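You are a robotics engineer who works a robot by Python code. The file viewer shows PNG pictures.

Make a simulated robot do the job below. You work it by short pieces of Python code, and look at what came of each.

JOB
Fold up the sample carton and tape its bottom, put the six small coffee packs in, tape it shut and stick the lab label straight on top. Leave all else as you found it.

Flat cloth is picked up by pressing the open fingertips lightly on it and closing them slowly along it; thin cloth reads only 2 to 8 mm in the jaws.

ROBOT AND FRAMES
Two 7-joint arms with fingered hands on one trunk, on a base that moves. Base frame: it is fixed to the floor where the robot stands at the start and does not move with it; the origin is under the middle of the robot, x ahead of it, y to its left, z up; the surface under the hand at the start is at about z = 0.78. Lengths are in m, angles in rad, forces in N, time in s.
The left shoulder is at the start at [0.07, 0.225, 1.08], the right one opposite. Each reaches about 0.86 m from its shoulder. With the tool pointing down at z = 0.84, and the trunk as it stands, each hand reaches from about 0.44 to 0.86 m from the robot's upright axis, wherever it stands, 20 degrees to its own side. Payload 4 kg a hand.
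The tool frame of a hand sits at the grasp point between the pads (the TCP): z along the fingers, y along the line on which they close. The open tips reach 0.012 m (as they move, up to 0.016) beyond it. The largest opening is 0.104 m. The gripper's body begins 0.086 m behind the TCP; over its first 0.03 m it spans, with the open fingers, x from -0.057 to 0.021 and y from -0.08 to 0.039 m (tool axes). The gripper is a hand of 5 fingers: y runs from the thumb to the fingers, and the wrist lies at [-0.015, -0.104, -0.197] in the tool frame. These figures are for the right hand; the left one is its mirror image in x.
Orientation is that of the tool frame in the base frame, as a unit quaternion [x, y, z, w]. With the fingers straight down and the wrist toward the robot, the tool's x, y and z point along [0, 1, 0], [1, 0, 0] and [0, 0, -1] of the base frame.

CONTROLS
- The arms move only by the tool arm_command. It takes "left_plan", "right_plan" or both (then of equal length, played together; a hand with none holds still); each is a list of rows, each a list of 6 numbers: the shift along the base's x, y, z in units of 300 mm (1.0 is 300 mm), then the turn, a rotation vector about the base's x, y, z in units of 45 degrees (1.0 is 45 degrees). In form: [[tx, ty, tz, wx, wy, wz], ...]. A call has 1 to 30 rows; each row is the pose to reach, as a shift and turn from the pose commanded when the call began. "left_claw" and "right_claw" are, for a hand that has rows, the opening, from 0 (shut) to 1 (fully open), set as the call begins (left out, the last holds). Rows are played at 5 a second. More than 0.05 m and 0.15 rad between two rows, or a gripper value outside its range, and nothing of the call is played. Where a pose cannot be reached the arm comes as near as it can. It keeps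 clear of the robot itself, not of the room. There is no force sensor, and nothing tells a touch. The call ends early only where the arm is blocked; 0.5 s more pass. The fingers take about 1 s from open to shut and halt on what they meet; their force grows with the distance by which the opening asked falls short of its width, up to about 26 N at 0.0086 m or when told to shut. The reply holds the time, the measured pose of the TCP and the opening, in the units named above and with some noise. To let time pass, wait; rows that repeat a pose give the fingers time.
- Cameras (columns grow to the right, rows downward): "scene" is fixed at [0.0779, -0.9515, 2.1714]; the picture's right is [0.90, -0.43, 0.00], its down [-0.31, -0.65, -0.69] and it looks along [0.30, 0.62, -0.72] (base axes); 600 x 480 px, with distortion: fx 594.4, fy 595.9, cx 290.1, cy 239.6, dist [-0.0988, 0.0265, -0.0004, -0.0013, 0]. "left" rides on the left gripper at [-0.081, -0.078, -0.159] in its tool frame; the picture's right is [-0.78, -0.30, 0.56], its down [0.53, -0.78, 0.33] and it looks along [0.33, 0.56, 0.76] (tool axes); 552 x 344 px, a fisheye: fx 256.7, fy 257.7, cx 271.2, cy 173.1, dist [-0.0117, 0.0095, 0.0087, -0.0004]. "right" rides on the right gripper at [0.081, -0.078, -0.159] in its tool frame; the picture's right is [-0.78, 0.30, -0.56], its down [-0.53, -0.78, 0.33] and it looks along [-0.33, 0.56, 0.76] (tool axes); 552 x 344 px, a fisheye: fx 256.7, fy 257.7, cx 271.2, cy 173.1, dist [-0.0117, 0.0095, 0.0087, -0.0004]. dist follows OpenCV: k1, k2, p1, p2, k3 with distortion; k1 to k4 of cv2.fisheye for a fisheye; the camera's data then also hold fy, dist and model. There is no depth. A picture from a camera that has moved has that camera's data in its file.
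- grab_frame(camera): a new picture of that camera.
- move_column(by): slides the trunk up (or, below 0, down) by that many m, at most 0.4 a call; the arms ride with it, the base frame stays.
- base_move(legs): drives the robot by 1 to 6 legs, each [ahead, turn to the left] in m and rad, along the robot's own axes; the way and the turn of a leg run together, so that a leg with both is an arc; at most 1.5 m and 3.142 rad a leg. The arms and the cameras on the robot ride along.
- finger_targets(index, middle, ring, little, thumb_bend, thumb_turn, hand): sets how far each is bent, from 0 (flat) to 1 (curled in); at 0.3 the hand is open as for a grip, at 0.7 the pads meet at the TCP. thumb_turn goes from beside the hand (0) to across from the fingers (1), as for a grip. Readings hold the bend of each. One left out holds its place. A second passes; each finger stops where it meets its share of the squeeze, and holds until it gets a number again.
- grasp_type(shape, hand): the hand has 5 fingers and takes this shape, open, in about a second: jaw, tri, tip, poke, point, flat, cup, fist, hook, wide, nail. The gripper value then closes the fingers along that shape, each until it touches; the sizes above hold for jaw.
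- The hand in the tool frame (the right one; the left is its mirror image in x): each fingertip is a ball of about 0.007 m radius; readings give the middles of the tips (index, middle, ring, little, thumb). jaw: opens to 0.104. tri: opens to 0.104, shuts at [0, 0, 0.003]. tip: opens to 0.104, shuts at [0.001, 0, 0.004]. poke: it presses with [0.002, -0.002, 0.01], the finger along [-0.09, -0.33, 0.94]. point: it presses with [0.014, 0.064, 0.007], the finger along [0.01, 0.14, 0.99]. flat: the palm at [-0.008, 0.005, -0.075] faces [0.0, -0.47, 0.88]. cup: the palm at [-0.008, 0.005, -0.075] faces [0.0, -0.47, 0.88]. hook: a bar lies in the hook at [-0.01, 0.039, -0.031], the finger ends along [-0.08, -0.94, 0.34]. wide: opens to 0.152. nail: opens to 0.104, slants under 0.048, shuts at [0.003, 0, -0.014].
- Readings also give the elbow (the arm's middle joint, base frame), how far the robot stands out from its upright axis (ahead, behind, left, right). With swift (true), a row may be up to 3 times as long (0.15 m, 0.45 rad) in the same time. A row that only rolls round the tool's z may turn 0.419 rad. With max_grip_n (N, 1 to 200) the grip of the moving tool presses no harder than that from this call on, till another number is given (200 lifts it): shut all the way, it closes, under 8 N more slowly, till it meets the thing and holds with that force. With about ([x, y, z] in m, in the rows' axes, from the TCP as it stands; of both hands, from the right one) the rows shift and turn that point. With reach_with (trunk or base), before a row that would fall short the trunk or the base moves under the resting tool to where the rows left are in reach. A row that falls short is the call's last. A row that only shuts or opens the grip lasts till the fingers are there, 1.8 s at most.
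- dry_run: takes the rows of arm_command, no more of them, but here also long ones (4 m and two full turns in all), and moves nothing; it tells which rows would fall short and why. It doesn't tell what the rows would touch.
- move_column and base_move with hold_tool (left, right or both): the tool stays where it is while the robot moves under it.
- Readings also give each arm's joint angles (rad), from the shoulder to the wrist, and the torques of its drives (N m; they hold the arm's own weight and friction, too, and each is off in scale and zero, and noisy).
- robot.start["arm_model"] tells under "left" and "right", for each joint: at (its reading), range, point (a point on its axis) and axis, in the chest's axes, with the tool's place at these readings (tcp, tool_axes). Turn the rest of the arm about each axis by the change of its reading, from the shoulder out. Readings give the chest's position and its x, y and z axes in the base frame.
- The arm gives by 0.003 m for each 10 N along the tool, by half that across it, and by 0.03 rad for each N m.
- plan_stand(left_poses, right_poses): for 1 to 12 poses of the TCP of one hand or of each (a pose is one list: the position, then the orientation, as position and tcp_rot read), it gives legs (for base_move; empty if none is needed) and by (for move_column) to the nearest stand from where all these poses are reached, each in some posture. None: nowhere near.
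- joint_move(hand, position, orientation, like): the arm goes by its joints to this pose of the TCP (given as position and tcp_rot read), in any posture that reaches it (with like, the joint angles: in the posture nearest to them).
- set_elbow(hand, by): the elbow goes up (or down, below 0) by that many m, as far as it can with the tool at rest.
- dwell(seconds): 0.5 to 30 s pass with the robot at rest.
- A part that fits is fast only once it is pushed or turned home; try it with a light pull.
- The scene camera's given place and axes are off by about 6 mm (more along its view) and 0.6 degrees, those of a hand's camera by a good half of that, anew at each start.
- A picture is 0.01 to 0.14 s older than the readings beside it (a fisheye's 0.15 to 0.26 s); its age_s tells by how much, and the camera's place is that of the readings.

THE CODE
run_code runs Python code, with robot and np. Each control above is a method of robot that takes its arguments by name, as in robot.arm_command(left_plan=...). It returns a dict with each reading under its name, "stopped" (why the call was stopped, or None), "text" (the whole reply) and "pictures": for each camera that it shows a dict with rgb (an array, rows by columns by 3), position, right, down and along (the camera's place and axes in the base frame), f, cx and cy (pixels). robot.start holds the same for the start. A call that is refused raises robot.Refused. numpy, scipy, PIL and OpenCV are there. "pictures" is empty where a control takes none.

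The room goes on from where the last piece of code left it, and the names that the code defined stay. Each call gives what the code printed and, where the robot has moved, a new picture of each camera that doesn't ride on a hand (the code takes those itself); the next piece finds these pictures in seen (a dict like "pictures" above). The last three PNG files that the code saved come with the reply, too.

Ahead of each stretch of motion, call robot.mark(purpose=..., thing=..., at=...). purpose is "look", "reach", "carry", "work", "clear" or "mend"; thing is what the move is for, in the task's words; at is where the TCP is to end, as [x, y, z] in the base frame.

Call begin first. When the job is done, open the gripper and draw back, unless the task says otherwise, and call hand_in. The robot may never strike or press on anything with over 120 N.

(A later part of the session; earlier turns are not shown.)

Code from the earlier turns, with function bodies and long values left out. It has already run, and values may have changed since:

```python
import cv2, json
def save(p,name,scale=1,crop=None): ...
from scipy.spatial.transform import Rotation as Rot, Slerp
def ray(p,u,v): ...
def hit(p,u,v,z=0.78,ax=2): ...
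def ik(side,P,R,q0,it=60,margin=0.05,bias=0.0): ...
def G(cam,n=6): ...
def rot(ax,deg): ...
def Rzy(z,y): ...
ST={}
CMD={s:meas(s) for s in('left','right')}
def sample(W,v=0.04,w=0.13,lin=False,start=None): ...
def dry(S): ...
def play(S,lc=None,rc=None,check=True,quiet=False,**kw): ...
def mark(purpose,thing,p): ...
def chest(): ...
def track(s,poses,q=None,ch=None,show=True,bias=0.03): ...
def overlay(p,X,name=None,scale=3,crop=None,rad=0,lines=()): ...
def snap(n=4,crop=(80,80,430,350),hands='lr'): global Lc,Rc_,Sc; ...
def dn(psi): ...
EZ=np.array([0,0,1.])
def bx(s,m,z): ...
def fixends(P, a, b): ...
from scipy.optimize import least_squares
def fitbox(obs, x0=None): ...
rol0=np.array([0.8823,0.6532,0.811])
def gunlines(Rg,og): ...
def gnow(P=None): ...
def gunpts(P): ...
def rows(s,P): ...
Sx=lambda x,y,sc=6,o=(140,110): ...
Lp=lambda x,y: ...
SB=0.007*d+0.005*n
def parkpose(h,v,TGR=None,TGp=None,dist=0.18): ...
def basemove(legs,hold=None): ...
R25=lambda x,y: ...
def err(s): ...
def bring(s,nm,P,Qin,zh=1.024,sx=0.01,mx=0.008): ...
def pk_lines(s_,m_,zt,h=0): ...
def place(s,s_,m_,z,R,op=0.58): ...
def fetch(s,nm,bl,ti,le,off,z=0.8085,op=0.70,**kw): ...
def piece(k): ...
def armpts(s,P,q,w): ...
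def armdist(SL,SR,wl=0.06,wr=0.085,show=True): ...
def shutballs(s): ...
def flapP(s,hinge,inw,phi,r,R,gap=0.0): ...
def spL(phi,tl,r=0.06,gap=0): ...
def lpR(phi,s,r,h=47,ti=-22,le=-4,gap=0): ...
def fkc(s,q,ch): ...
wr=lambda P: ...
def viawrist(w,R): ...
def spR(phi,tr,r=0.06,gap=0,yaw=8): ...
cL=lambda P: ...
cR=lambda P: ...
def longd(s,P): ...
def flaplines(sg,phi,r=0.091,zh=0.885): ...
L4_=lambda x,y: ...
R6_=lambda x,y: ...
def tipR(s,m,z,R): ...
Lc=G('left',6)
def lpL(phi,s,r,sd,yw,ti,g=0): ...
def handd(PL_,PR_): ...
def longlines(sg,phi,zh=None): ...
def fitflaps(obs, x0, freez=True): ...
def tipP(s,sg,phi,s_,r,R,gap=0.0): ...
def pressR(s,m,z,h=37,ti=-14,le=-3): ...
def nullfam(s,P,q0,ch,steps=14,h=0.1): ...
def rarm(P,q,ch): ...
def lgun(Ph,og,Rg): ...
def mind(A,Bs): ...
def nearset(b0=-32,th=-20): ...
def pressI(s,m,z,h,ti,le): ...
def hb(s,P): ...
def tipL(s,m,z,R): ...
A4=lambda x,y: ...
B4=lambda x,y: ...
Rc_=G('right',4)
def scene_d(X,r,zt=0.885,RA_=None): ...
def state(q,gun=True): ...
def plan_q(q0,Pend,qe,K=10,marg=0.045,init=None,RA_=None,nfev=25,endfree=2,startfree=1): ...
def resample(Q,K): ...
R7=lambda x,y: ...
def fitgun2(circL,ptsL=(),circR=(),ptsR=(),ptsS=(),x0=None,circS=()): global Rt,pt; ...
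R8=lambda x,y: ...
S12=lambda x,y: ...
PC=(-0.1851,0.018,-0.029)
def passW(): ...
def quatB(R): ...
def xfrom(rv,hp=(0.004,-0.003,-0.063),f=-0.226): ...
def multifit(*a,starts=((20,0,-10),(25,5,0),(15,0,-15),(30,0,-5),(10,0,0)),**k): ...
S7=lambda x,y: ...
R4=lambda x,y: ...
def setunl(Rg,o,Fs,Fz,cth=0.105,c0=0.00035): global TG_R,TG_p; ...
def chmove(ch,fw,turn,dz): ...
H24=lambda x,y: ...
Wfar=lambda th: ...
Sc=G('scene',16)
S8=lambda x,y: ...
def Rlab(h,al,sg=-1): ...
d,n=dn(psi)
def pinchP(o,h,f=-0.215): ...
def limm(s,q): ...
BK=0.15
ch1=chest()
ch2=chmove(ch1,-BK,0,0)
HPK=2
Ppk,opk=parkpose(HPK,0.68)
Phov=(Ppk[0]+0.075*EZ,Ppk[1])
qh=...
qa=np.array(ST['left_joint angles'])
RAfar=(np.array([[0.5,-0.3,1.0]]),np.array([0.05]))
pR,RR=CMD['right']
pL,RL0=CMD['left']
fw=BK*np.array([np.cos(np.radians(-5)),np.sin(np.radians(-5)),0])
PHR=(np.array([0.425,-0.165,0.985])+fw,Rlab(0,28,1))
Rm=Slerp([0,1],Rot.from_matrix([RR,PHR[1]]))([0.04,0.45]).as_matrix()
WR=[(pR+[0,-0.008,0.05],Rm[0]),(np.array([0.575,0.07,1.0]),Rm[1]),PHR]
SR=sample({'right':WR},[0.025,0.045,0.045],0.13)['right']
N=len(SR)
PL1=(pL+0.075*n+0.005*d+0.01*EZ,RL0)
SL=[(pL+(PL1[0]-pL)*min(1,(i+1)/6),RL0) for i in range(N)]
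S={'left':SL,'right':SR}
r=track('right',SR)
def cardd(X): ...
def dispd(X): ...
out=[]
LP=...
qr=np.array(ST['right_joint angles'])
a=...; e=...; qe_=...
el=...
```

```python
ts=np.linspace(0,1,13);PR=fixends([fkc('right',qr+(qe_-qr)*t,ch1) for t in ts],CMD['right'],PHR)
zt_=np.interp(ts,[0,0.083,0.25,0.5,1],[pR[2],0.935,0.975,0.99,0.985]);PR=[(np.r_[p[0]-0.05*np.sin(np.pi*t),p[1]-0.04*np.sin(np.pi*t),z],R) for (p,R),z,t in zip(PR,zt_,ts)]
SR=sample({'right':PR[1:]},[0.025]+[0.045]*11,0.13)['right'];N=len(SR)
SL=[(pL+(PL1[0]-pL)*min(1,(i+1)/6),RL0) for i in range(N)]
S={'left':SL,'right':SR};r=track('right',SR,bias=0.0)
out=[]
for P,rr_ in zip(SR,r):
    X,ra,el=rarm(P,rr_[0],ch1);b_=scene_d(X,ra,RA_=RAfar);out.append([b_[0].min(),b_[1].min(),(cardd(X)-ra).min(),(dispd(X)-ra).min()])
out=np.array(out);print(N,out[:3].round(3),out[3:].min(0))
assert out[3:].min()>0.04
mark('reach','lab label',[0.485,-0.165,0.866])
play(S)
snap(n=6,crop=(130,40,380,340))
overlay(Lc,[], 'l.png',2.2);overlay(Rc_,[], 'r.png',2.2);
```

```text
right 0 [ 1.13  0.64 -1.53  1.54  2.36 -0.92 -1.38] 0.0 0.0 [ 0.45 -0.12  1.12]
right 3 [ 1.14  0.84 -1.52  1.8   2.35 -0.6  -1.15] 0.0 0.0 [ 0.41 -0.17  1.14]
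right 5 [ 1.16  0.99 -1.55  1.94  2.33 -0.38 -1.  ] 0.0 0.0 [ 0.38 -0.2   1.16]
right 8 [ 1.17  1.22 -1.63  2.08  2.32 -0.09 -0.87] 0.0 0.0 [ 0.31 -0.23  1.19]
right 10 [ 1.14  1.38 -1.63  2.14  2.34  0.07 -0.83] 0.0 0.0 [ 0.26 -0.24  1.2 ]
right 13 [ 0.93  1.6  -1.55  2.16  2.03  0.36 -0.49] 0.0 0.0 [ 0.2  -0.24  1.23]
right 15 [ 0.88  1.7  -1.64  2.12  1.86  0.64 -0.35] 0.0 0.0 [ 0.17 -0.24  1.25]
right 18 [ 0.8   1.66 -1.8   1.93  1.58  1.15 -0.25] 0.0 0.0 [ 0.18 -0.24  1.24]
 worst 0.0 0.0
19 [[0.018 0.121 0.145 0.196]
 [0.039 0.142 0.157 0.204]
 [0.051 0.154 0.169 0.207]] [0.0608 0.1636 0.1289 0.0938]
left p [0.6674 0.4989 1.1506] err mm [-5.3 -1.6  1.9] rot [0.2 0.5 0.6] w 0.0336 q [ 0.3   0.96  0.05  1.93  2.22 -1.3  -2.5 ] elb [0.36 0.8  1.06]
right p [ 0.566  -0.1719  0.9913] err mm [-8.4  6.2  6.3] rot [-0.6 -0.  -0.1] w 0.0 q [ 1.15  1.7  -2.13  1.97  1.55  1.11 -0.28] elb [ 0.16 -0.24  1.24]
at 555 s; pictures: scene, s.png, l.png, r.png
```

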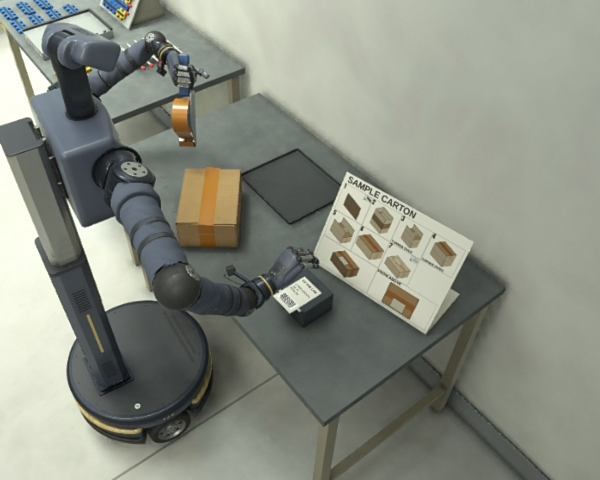

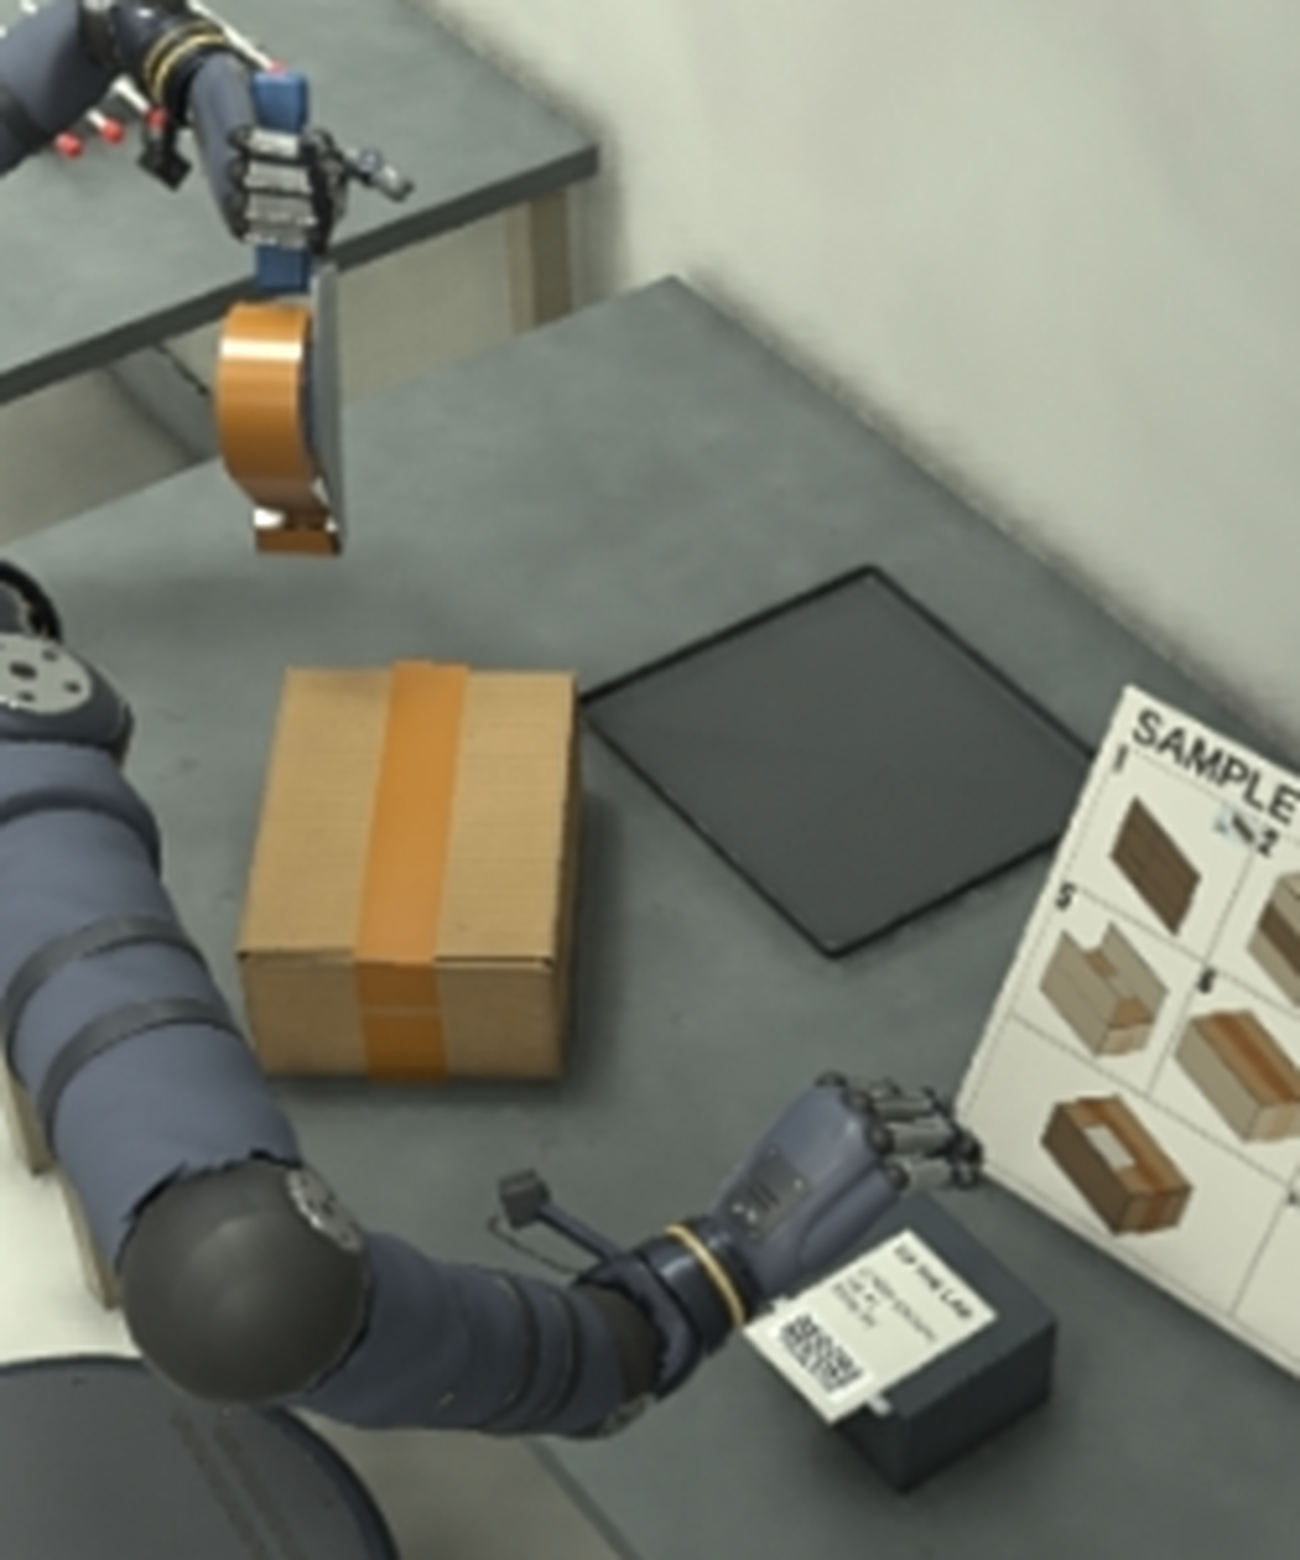

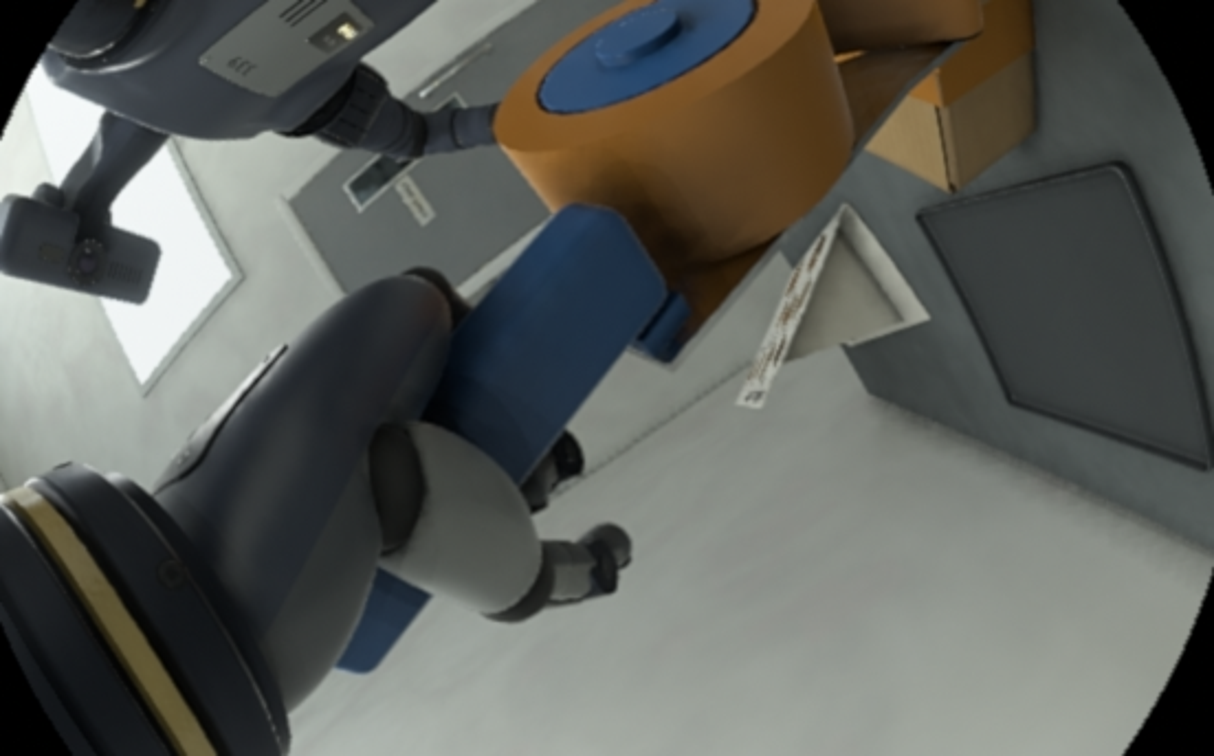

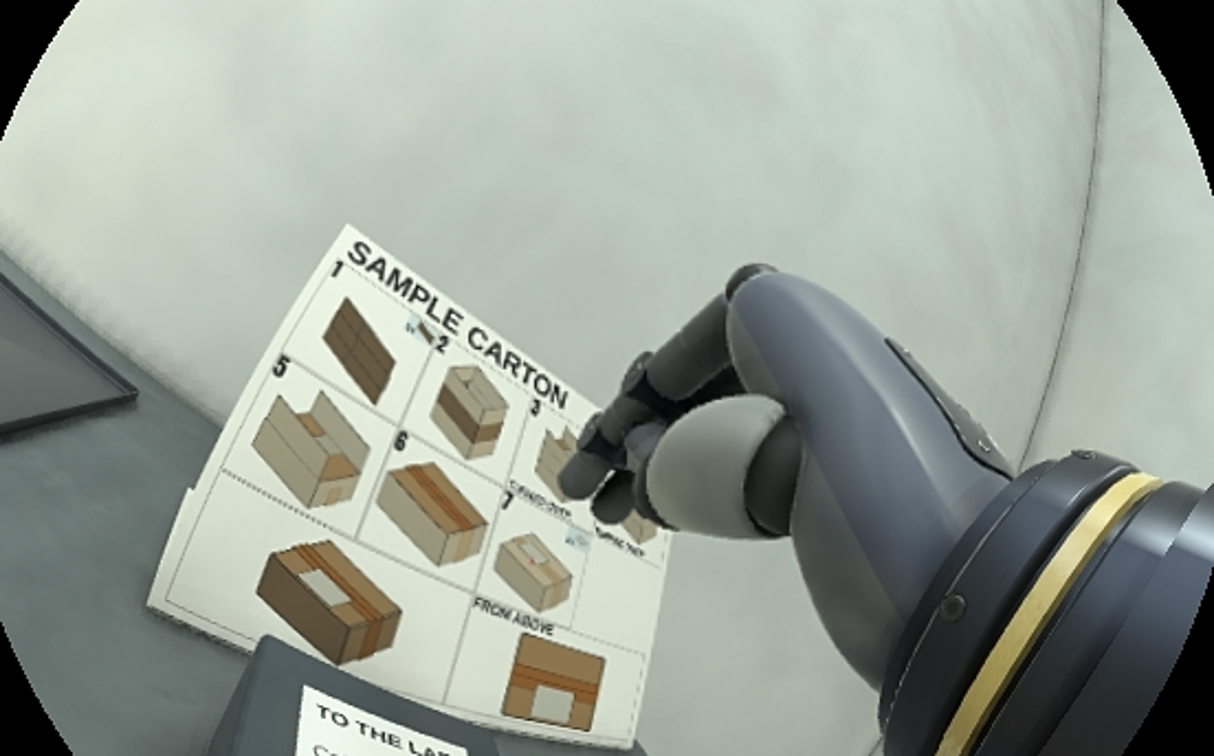

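```python
Rc_=G('right',16);save(Rc_,'r.png',14,(210,220,300,344));save(Lc,'l.png',9,(380,0,490,100))
S4_=lambda x,y:Sx(x,y,1300/250,(130,40));Sb=dict(Sc);Sb['position']=Sc['position']-SB
xs=fitbox([(Sb,S4_(287,667),(0.132,0.0925,0.885)),(Sb,S4_(577,675),(0.132,-0.0925,0.885)),(Sb,S4_(238,952),(-0.132,0.0925,0.885)),(Sb,S4_(553,958),(-0.132,-0.0925,0.885))]);print(xs)
print([hit(Sb,*S4_(*p),0.885).round(4).tolist() for p in [(287,667),(577,675),(238,952),(553,958)]])
```

```text
fit [ 0.5398  0.2942 53.0577] res mm [1.9 4.9 3.9 1.8]
[ 0.5398  0.2942 53.0577]
[[0.5431, 0.4545, 0.885], [0.6889, 0.3378, 0.885], [0.3901, 0.2482, 0.885], [0.536, 0.1351, 0.885]]
at 555 s; pictures: r.png, l.png
```

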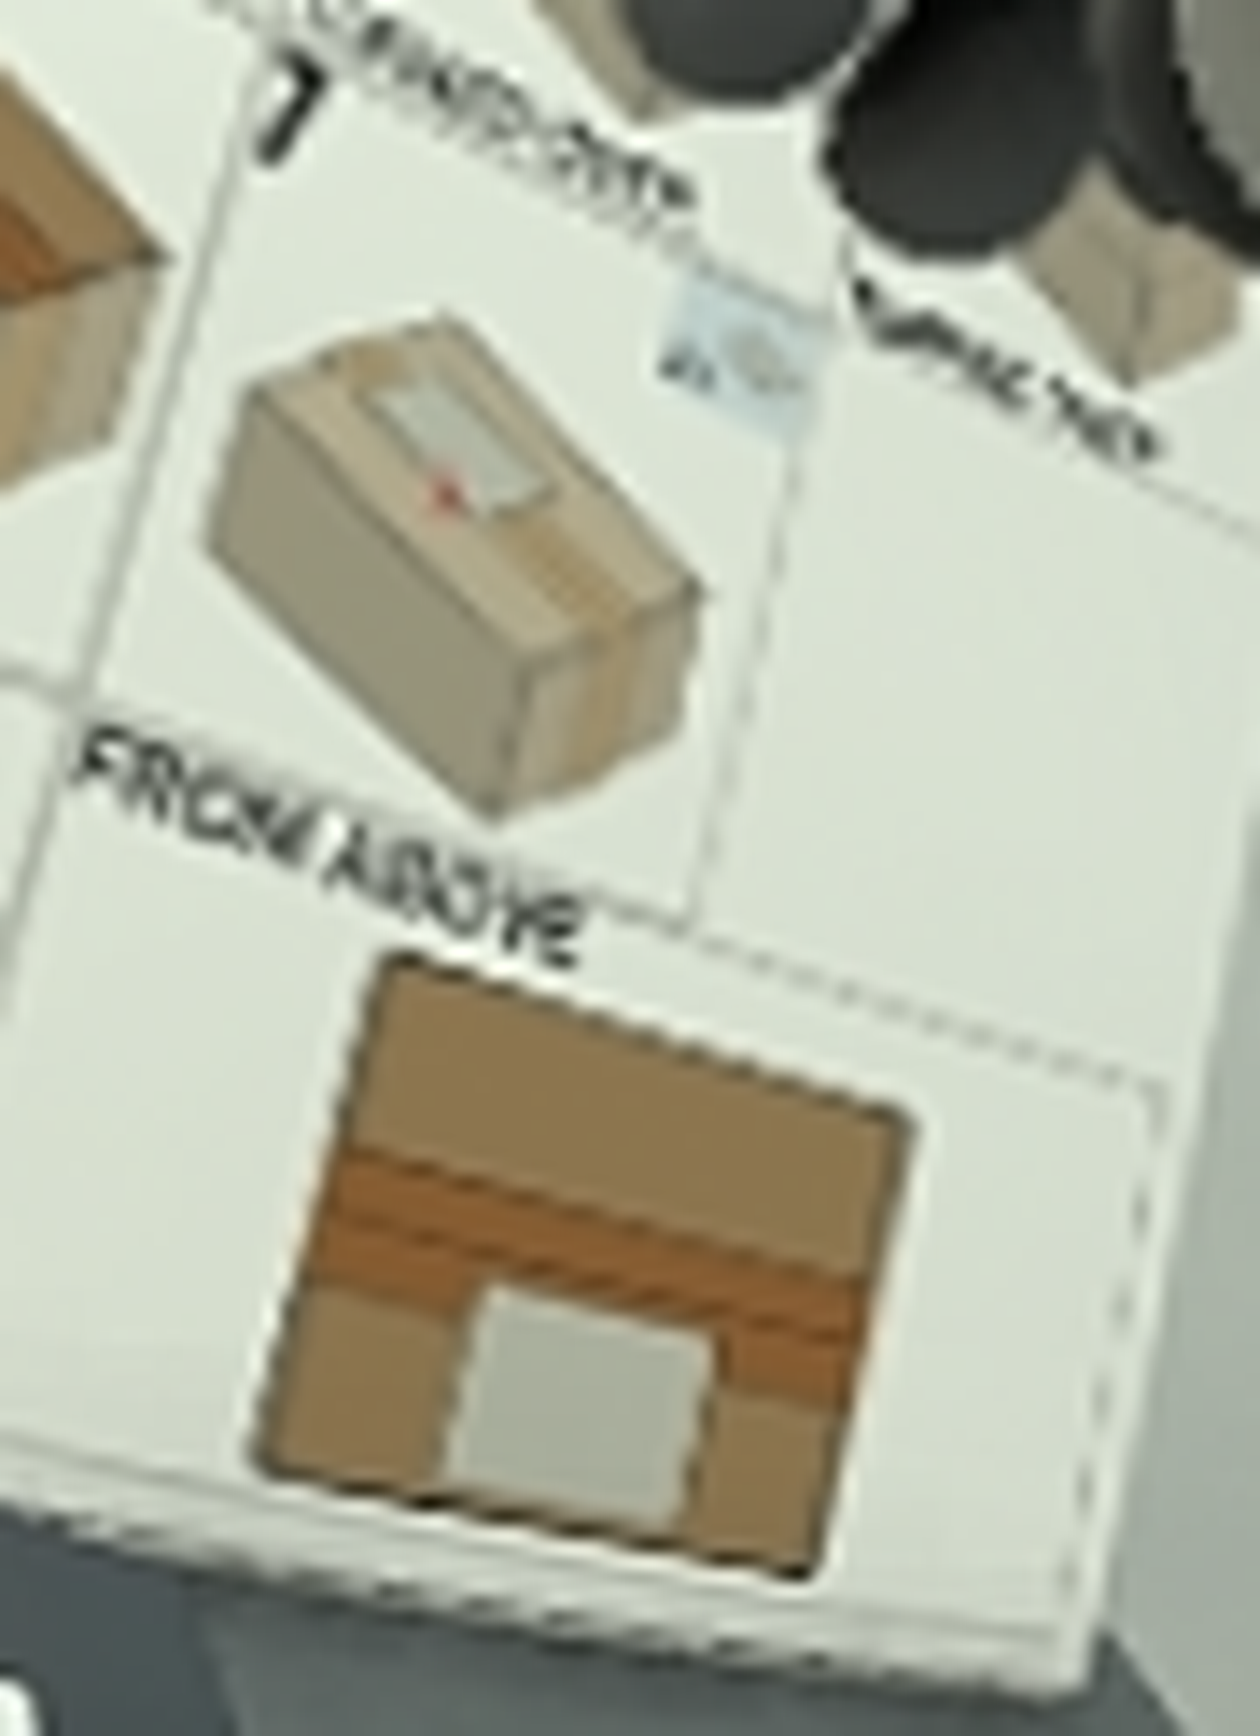

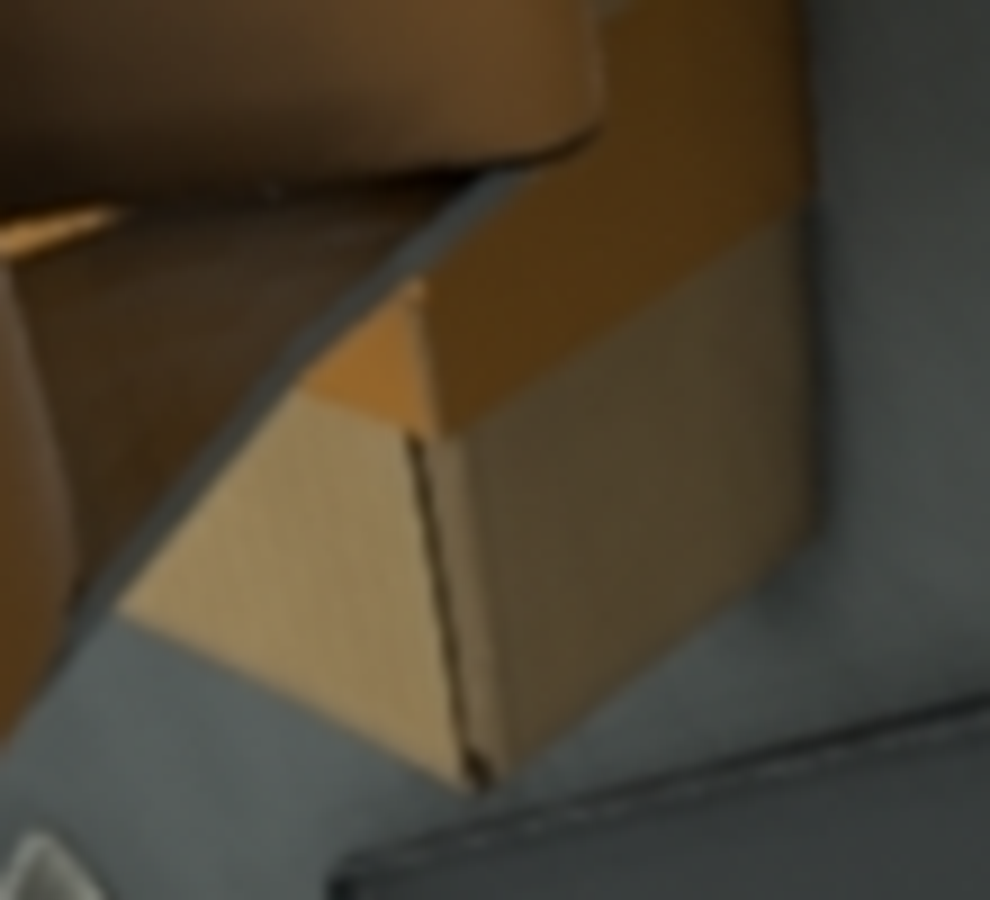

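```python
bc=np.array([0.540,0.2945,0]);psi=53.2;d,n=dn(psi)
mark('carry','tape gun, back to its place',Ppk[0])
basemove([[-BK,0.0]])
chn=chest();print(chn[0],np.degrees(np.arctan2(chn[1][1,0],chn[1][0,0])))
qa=np.array(ST['left_joint angles'])
qh,e,a,el=ik('left',chn[1].T@(Phov[0]-chn[0]),chn[1].T@Phov[1],np.array([-0.5,0.3,0,2.1,2.45,1.2,-1.55]),it=70,bias=0.02);print(qh.round(2),e,a)
ts=np.linspace(0,1,17);PL=fixends([fkc('left',qa+(qh-qa)*t,chn) for t in ts],CMD['left'],Phov)
for t,P in list(zip(ts,PL))[::2]:
    q=qa+(qh-qa)*t;P_,X,rr,own=state(q);g=gunpts(P);print(round(t,2),'tcp',P[0].round(2),'roller',g['roller'].round(2),[round(float(v.min()),3) for v in scene_d(X,rr,RA_=RAfar)[:4]],round(own,3))
def pinchP(o,h,lean=0,f=-0.215):
    Rg=rot(EZ,h);return o+Rg@[f,0.031,0],rot(Rg[:,1],-lean)@Rzy(-EZ,Rg[:,1])
for le in (0,15,25):
    P2=pinchP(opk,HPK,le);print(le,P2[1][:,2].round(2),robot.dry_run(left_plan=rows('left',PL[1:]+[Ppk,P2,pinchP((opk+rol0)/2,6,le),pinchP(rol0,9.6,le)]))['text'].split('\n')[0][:250])
snap(n=6,crop=(230,220,380,340),hands='r')
```

```text
base [-0.1538  0.0138  0.    ] 0.06 None
left p [0.514  0.5129 1.1501] err mm [-5.3 -1.6  1.9] rot [0.2 0.4 0.7] w 0.0336 q [ 0.3   0.96  0.05  1.93  2.22 -1.3  -2.5 ] elb [0.21 0.81 1.06]
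right p [ 0.4142 -0.1588  0.9911] err mm [-8.4  6.2  6.3] rot [-0.7 -0.2 -0.2] w 0.0 q [ 1.15  1.7  -2.13  1.97  1.55  1.11 -0.28] elb [ 0.01 -0.23  1.24]
[0.0175 0.3285 1.2376] -4.896602319499007
[-0.71  0.33  0.06  2.36  2.65  1.31 -1.66] 9.610311242141844e-06 5.431266438413051e-05
0.0 tcp [0.52 0.51 1.15] roller [0.44 0.52 0.93] [0.103, 0.137, 0.162, 0.218] 0.11
0.12 tcp [0.54 0.5  1.15] roller [0.44 0.42 0.96] [0.079, 0.163, 0.152, 0.218] 0.125
0.25 tcp [0.56 0.5  1.14] roller [0.45 0.35 1.  ] [0.107, 0.21, 0.157, 0.197] 0.136
0.38 tcp [0.58 0.52 1.12] roller [0.48 0.32 1.05] [0.154, 0.23, 0.163, 0.174] 0.141
0.5 tcp [0.58 0.56 1.07] roller [0.53 0.34 1.09] [0.171, 0.221, 0.183, 0.151] 0.141
0.62 tcp [0.56 0.6  1.01] roller [0.58 0.39 1.09] [0.149, 0.204, 0.202, 0.127] 0.135
0.75 tcp [0.52 0.64 0.94] roller [0.61 0.47 1.05] [0.128, 0.139, 0.159, 0.102] 0.125
0.88 tcp [0.44 0.67 0.87] roller [0.61 0.56 0.98] [0.127, 0.074, 0.121, 0.081] 0.11
1.0 tcp [0.34 0.69 0.82] roller [0.55 0.66 0.89] [0.186, 0.057, 0.094, 0.058] 0.091
0 [ 0.  0. -1.] every row is in reach
15 [ 0.26  0.01 -0.97] every row is in reach
25 [ 0.42  0.01 -0.91] every row is in reach
at 556 s; pictures: scene, r.png, s.png
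```

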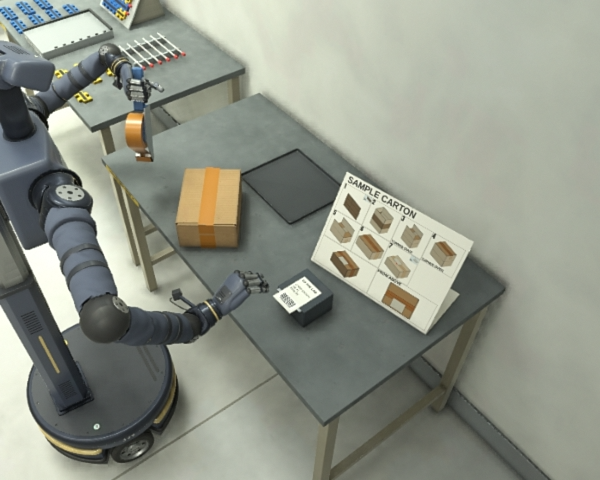

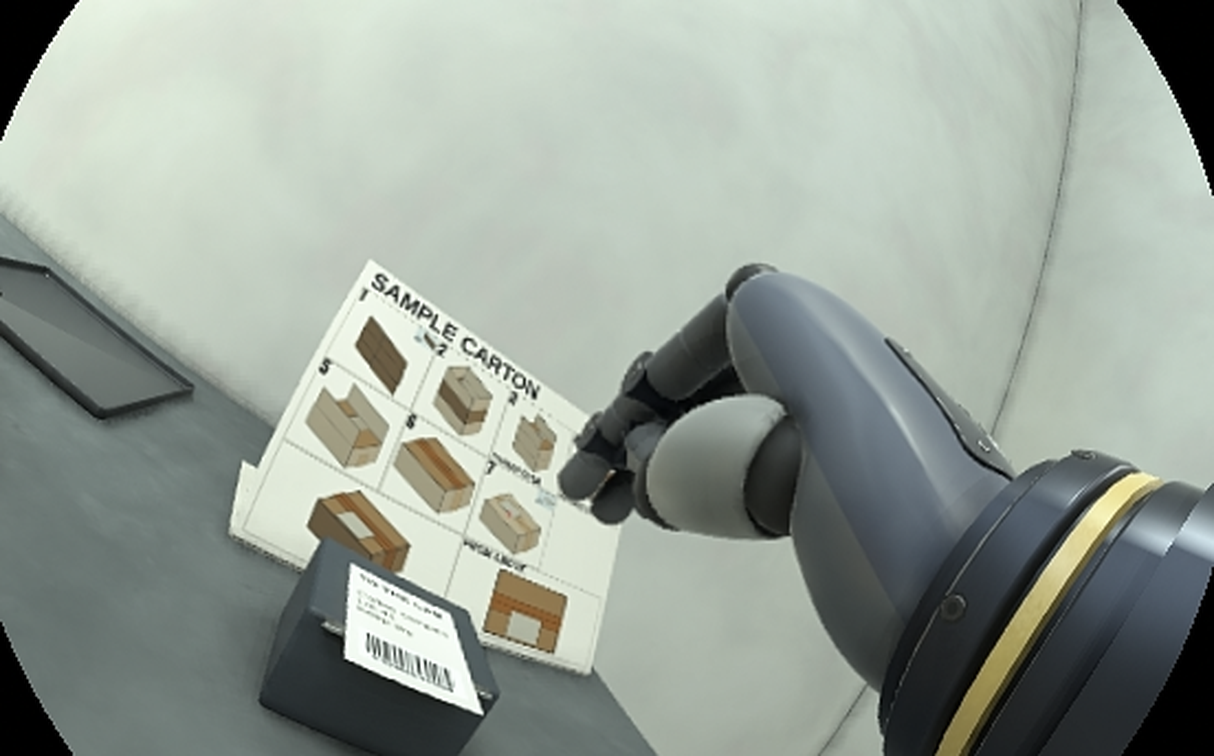

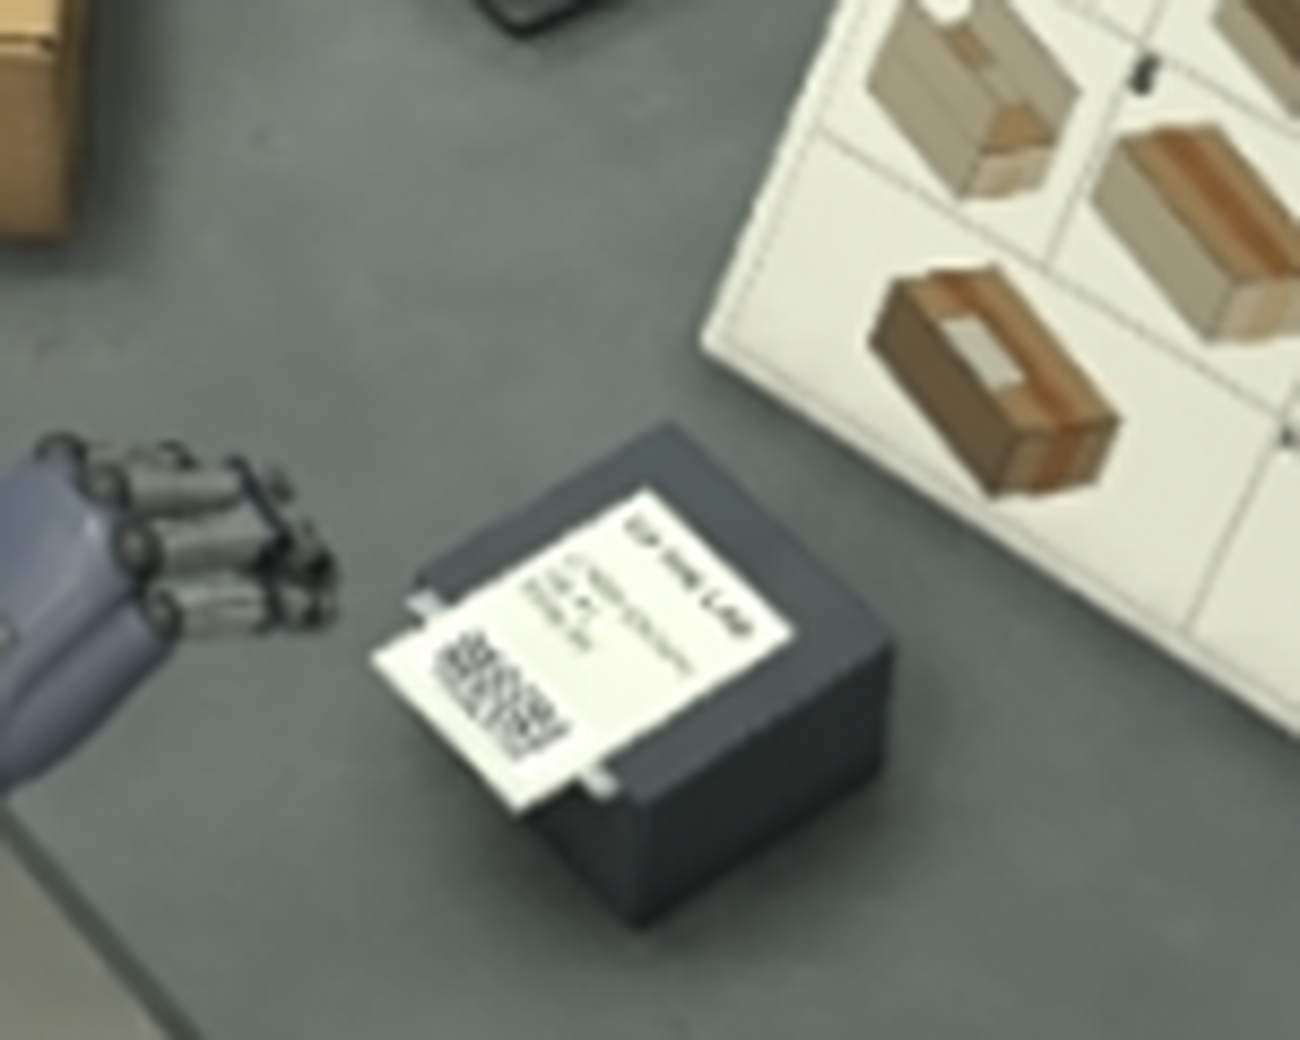

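```python
Rc1=G('right',10);Sc1=G('scene',10);Sb=dict(Sc1);Sb['position']=Sc1['position']-SB
def sub_corners(cam,approx,win=3):
    g=cv2.cvtColor(np.asarray(cam['rgb']).astype(np.uint8),cv2.COLOR_RGB2GRAY).astype(np.float32)
    return g
def quadfit(cam,Q,half=3.0,skip=0.15):
    # bright quad on a darker ground: sub-pixel edge points for each side
    from scipy.ndimage import map_coordinates
    g=np.asarray(cam['rgb']).astype(float)[:,:,2];Q=np.array(Q,float);c=Q.mean(0);E=[]
    for i in range(4):
        a,b=Q[i],Q[(i+1)%4];t=(b-a)/np.linalg.norm(b-a);nr=np.array([t[1],-t[0]]);nr*=np.sign(nr@((a+b)/2-c));pts=[]
        for f in np.linspace(skip,1-skip,12):
            p=a+(b-a)*f;s_=np.linspace(-half,half,61);X=p+s_[:,None]*nr;v=map_coordinates(g,[X[:,1],X[:,0]],order=1);dv=-np.gradient(v)
            w=np.maximum(dv-0.5*dv.max(),0);pts.append(p+nr*(w@s_)/w.sum())
        E.append(np.array(pts))
    return E
S9=lambda x,y:Sx(x,y,1300/150,(230,220))
ER_=quadfit(Rc1,[Lp(344,655),Lp(351,564),Lp(452,615),Lp(482,715)],2.0);ES_=quadfit(Sb,[S9(370,657),S9(646,488),S9(797,632),S9(520,814)],2.5)
def labcorners(o,R_,L=0.114,Wd=0.076): return np.array([o+R_@[a*L/2,b*Wd/2,0] for a,b in((-1,1),(1,1),(1,-1),(-1,-1))])
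def edgeres(cam,E,C):
    r=[]
    for i,pts in enumerate(E):
        if pts is None: continue
        nr=np.cross(C[i]-cam['position'],C[(i+1)%4]-cam['position']);nr/=np.linalg.norm(nr);dist=np.linalg.norm(C.mean(0)-cam['position'])
        for p in pts: ry=ray(cam,*p);r.append(nr@ry/np.linalg.norm(ry)*dist)
    return r
def f_(x): C=labcorners(x[:3],rot(EZ,x[3]),x[4],x[5]);return np.r_[edgeres(Rc1,ER_,C),0.7*np.array(edgeres(Sb,ES_,C))]
o_=least_squares(f_,[0.535,-0.165,0.864,1,0.114,0.076],loss='soft_l1',f_scale=0.001,x_scale=[.001,.001,.001,1,.001,.001]);print(o_.x.round(4),(o_.fun.std()*1000).round(2));xl=o_.x
def f2(x): C=labcorners(np.r_[x[:2],x[2]],rot(EZ,x[3]),xl[4],xl[5]);return edgeres(Rc1,ER_,C)
o_=least_squares(f2,xl[:4],x_scale=[.001,.001,.001,1]);print('right only',o_.x.round(4),(o_.fun.std()*1000).round(2))
print('disp base corner',hit(Rc1,*Lp(260,703),0.782),'top corner',hit(Rc1,*Lp(312,612),0.861),hit(Sb,*S9(640,932),0.782),hit(Sb,*S9(646,803),0.861))
C=labcorners(xl[:3],rot(EZ,xl[3]),xl[4],xl[5]);overlay(Rc1,[],'r.png',9,(105,230,245,344),lines=list(zip(C,np.roll(C,1,0))));
```

```text
[ 0.5355 -0.1695  0.8547  1.4605  0.1171  0.078 ] 0.67
right only [ 0.5304 -0.1687  0.8565  1.1939] 0.28
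disp base corner [ 0.5062 -0.1104  0.782 ] top corner [ 0.4897 -0.1102  0.861 ] [ 0.5152 -0.2295  0.782 ] [ 0.5109 -0.2337  0.861 ]
at 556 s; pictures: r.png
```

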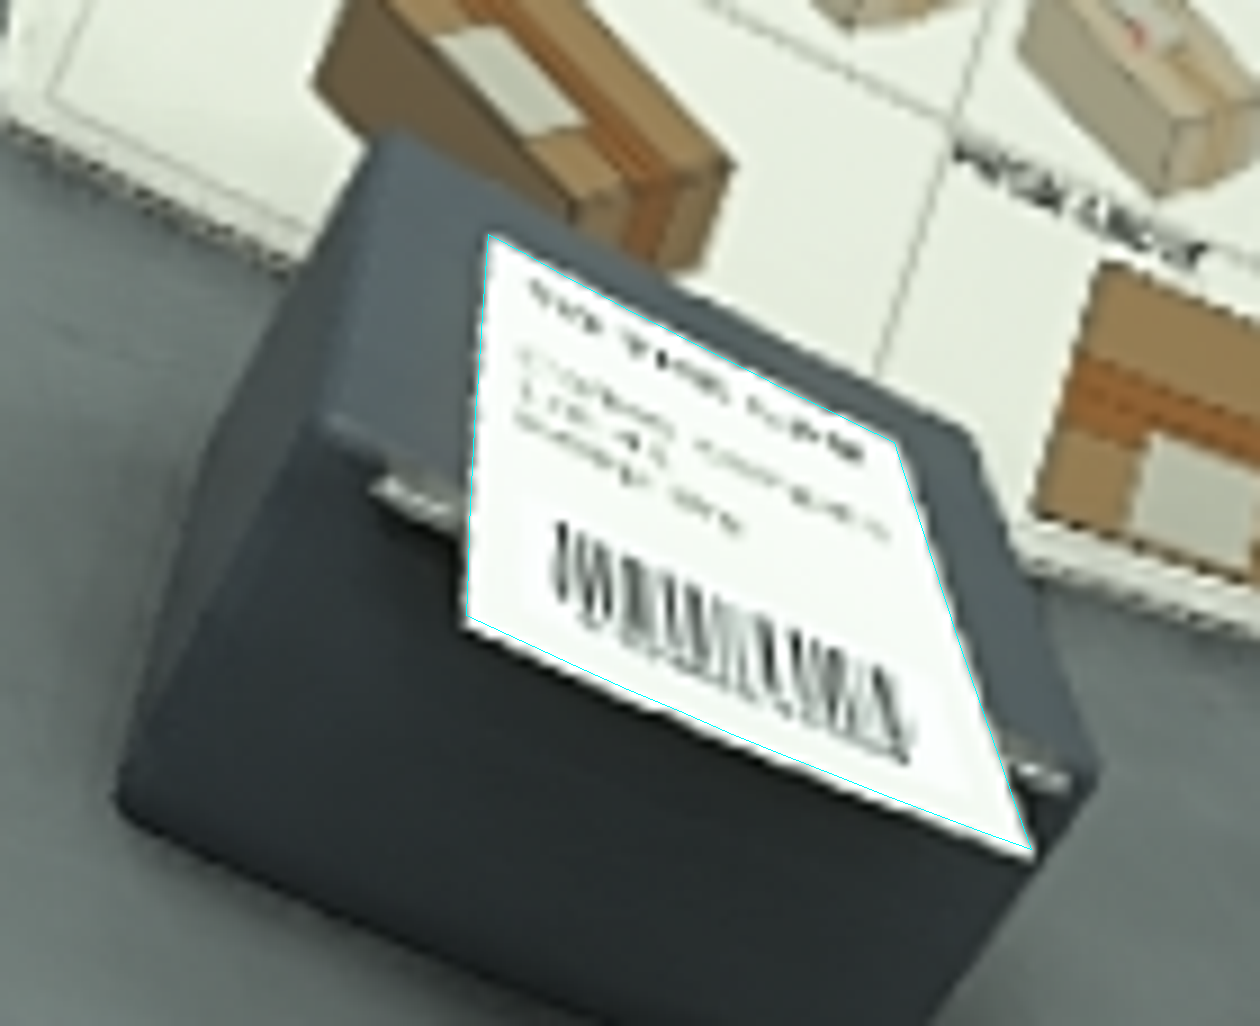

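```python
HL=1.3;LABC=np.array([0.533,-0.169,0.8555]);hl,_=dn(HL);PGL=LABC-(0.0575-0.010)*hl
SL=sample({'left':PL[1:]},0.045,0.13)['left'];N=len(SL)
Ppre=(PGL-0.045*hl+0.012*EZ-np.array([-0.006,0.004,0.004]),Rlab(HL,14,1))
SR=sample({'right':[(CMD['right'][0]*0.5+Ppre[0]*0.5-0.008*hl,Rlab(0.6,20,1)),Ppre]},0.012,0.03)['right'];print(N,len(SR))
S={'left':SL,'right':[CMD['right']]*(N-len(SR))+SR}
play(S,rc=0.4)
print(ST['left_bend'],ST['right_bend'],ST['right_fingertips'])
snap(n=6,crop=(40,80,260,260))
o,Rg=gnow();print(o,Rg.round(2))
overlay(Lc,[o+Rg@PC], 'l.png',2.2,lines=gunlines(Rg,o)+[([0.377,0.5,0.782],[0.377,0.815,0.782]),([0.377,0.815,0.782],[0.7,0.815,0.782])])
overlay(Sc,[], 's.png',8,(60,80,220,220),lines=gunlines(Rg,o));C=labcorners(LABC,rot(EZ,HL),0.115,0.077);overlay(Rc_,[],'r.png',2.2,lines=list(zip(C,np.roll(C,1,0))));
```

```text
27 11
left p [0.3306 0.6872 0.8173] err mm [-5.1 -2.1  0.5] rot [-1.2  0.9  0.3] w 0.0332 q [-0.72  0.26  0.1   2.37  2.66  1.3  -1.73] elb [-0.08  0.65  0.99]
right p [ 0.4404 -0.169   0.8705] err mm [-6.2  6.1  7. ] rot [-0.6 -0.1 -0.1] w 0.0109 q [ 0.7   1.14 -2.02  1.3   1.64  1.7  -0.11] elb [ 0.14 -0.2   1.12]
[0.93, 0.94, 0.93, 0.92, 0.48, 1.0] [0.75, 0.77, 0.54, 0.54, 0.8, 1.0] [[0.0058, -0.0024, -0.0041], [-0.0103, -0.0069, -0.0097], [-0.0276, 0.0275, -0.0004], [-0.0423, 0.0311, -0.0119], [-0.0003, 0.0183, -0.0133]]
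[0.5501 0.6556 0.8837] [[ 1.   -0.04  0.02]
 [ 0.04  1.    0.02]
 [-0.02 -0.02  1.  ]]
at 563 s; pictures: scene, l.png, s.png, r.png
```

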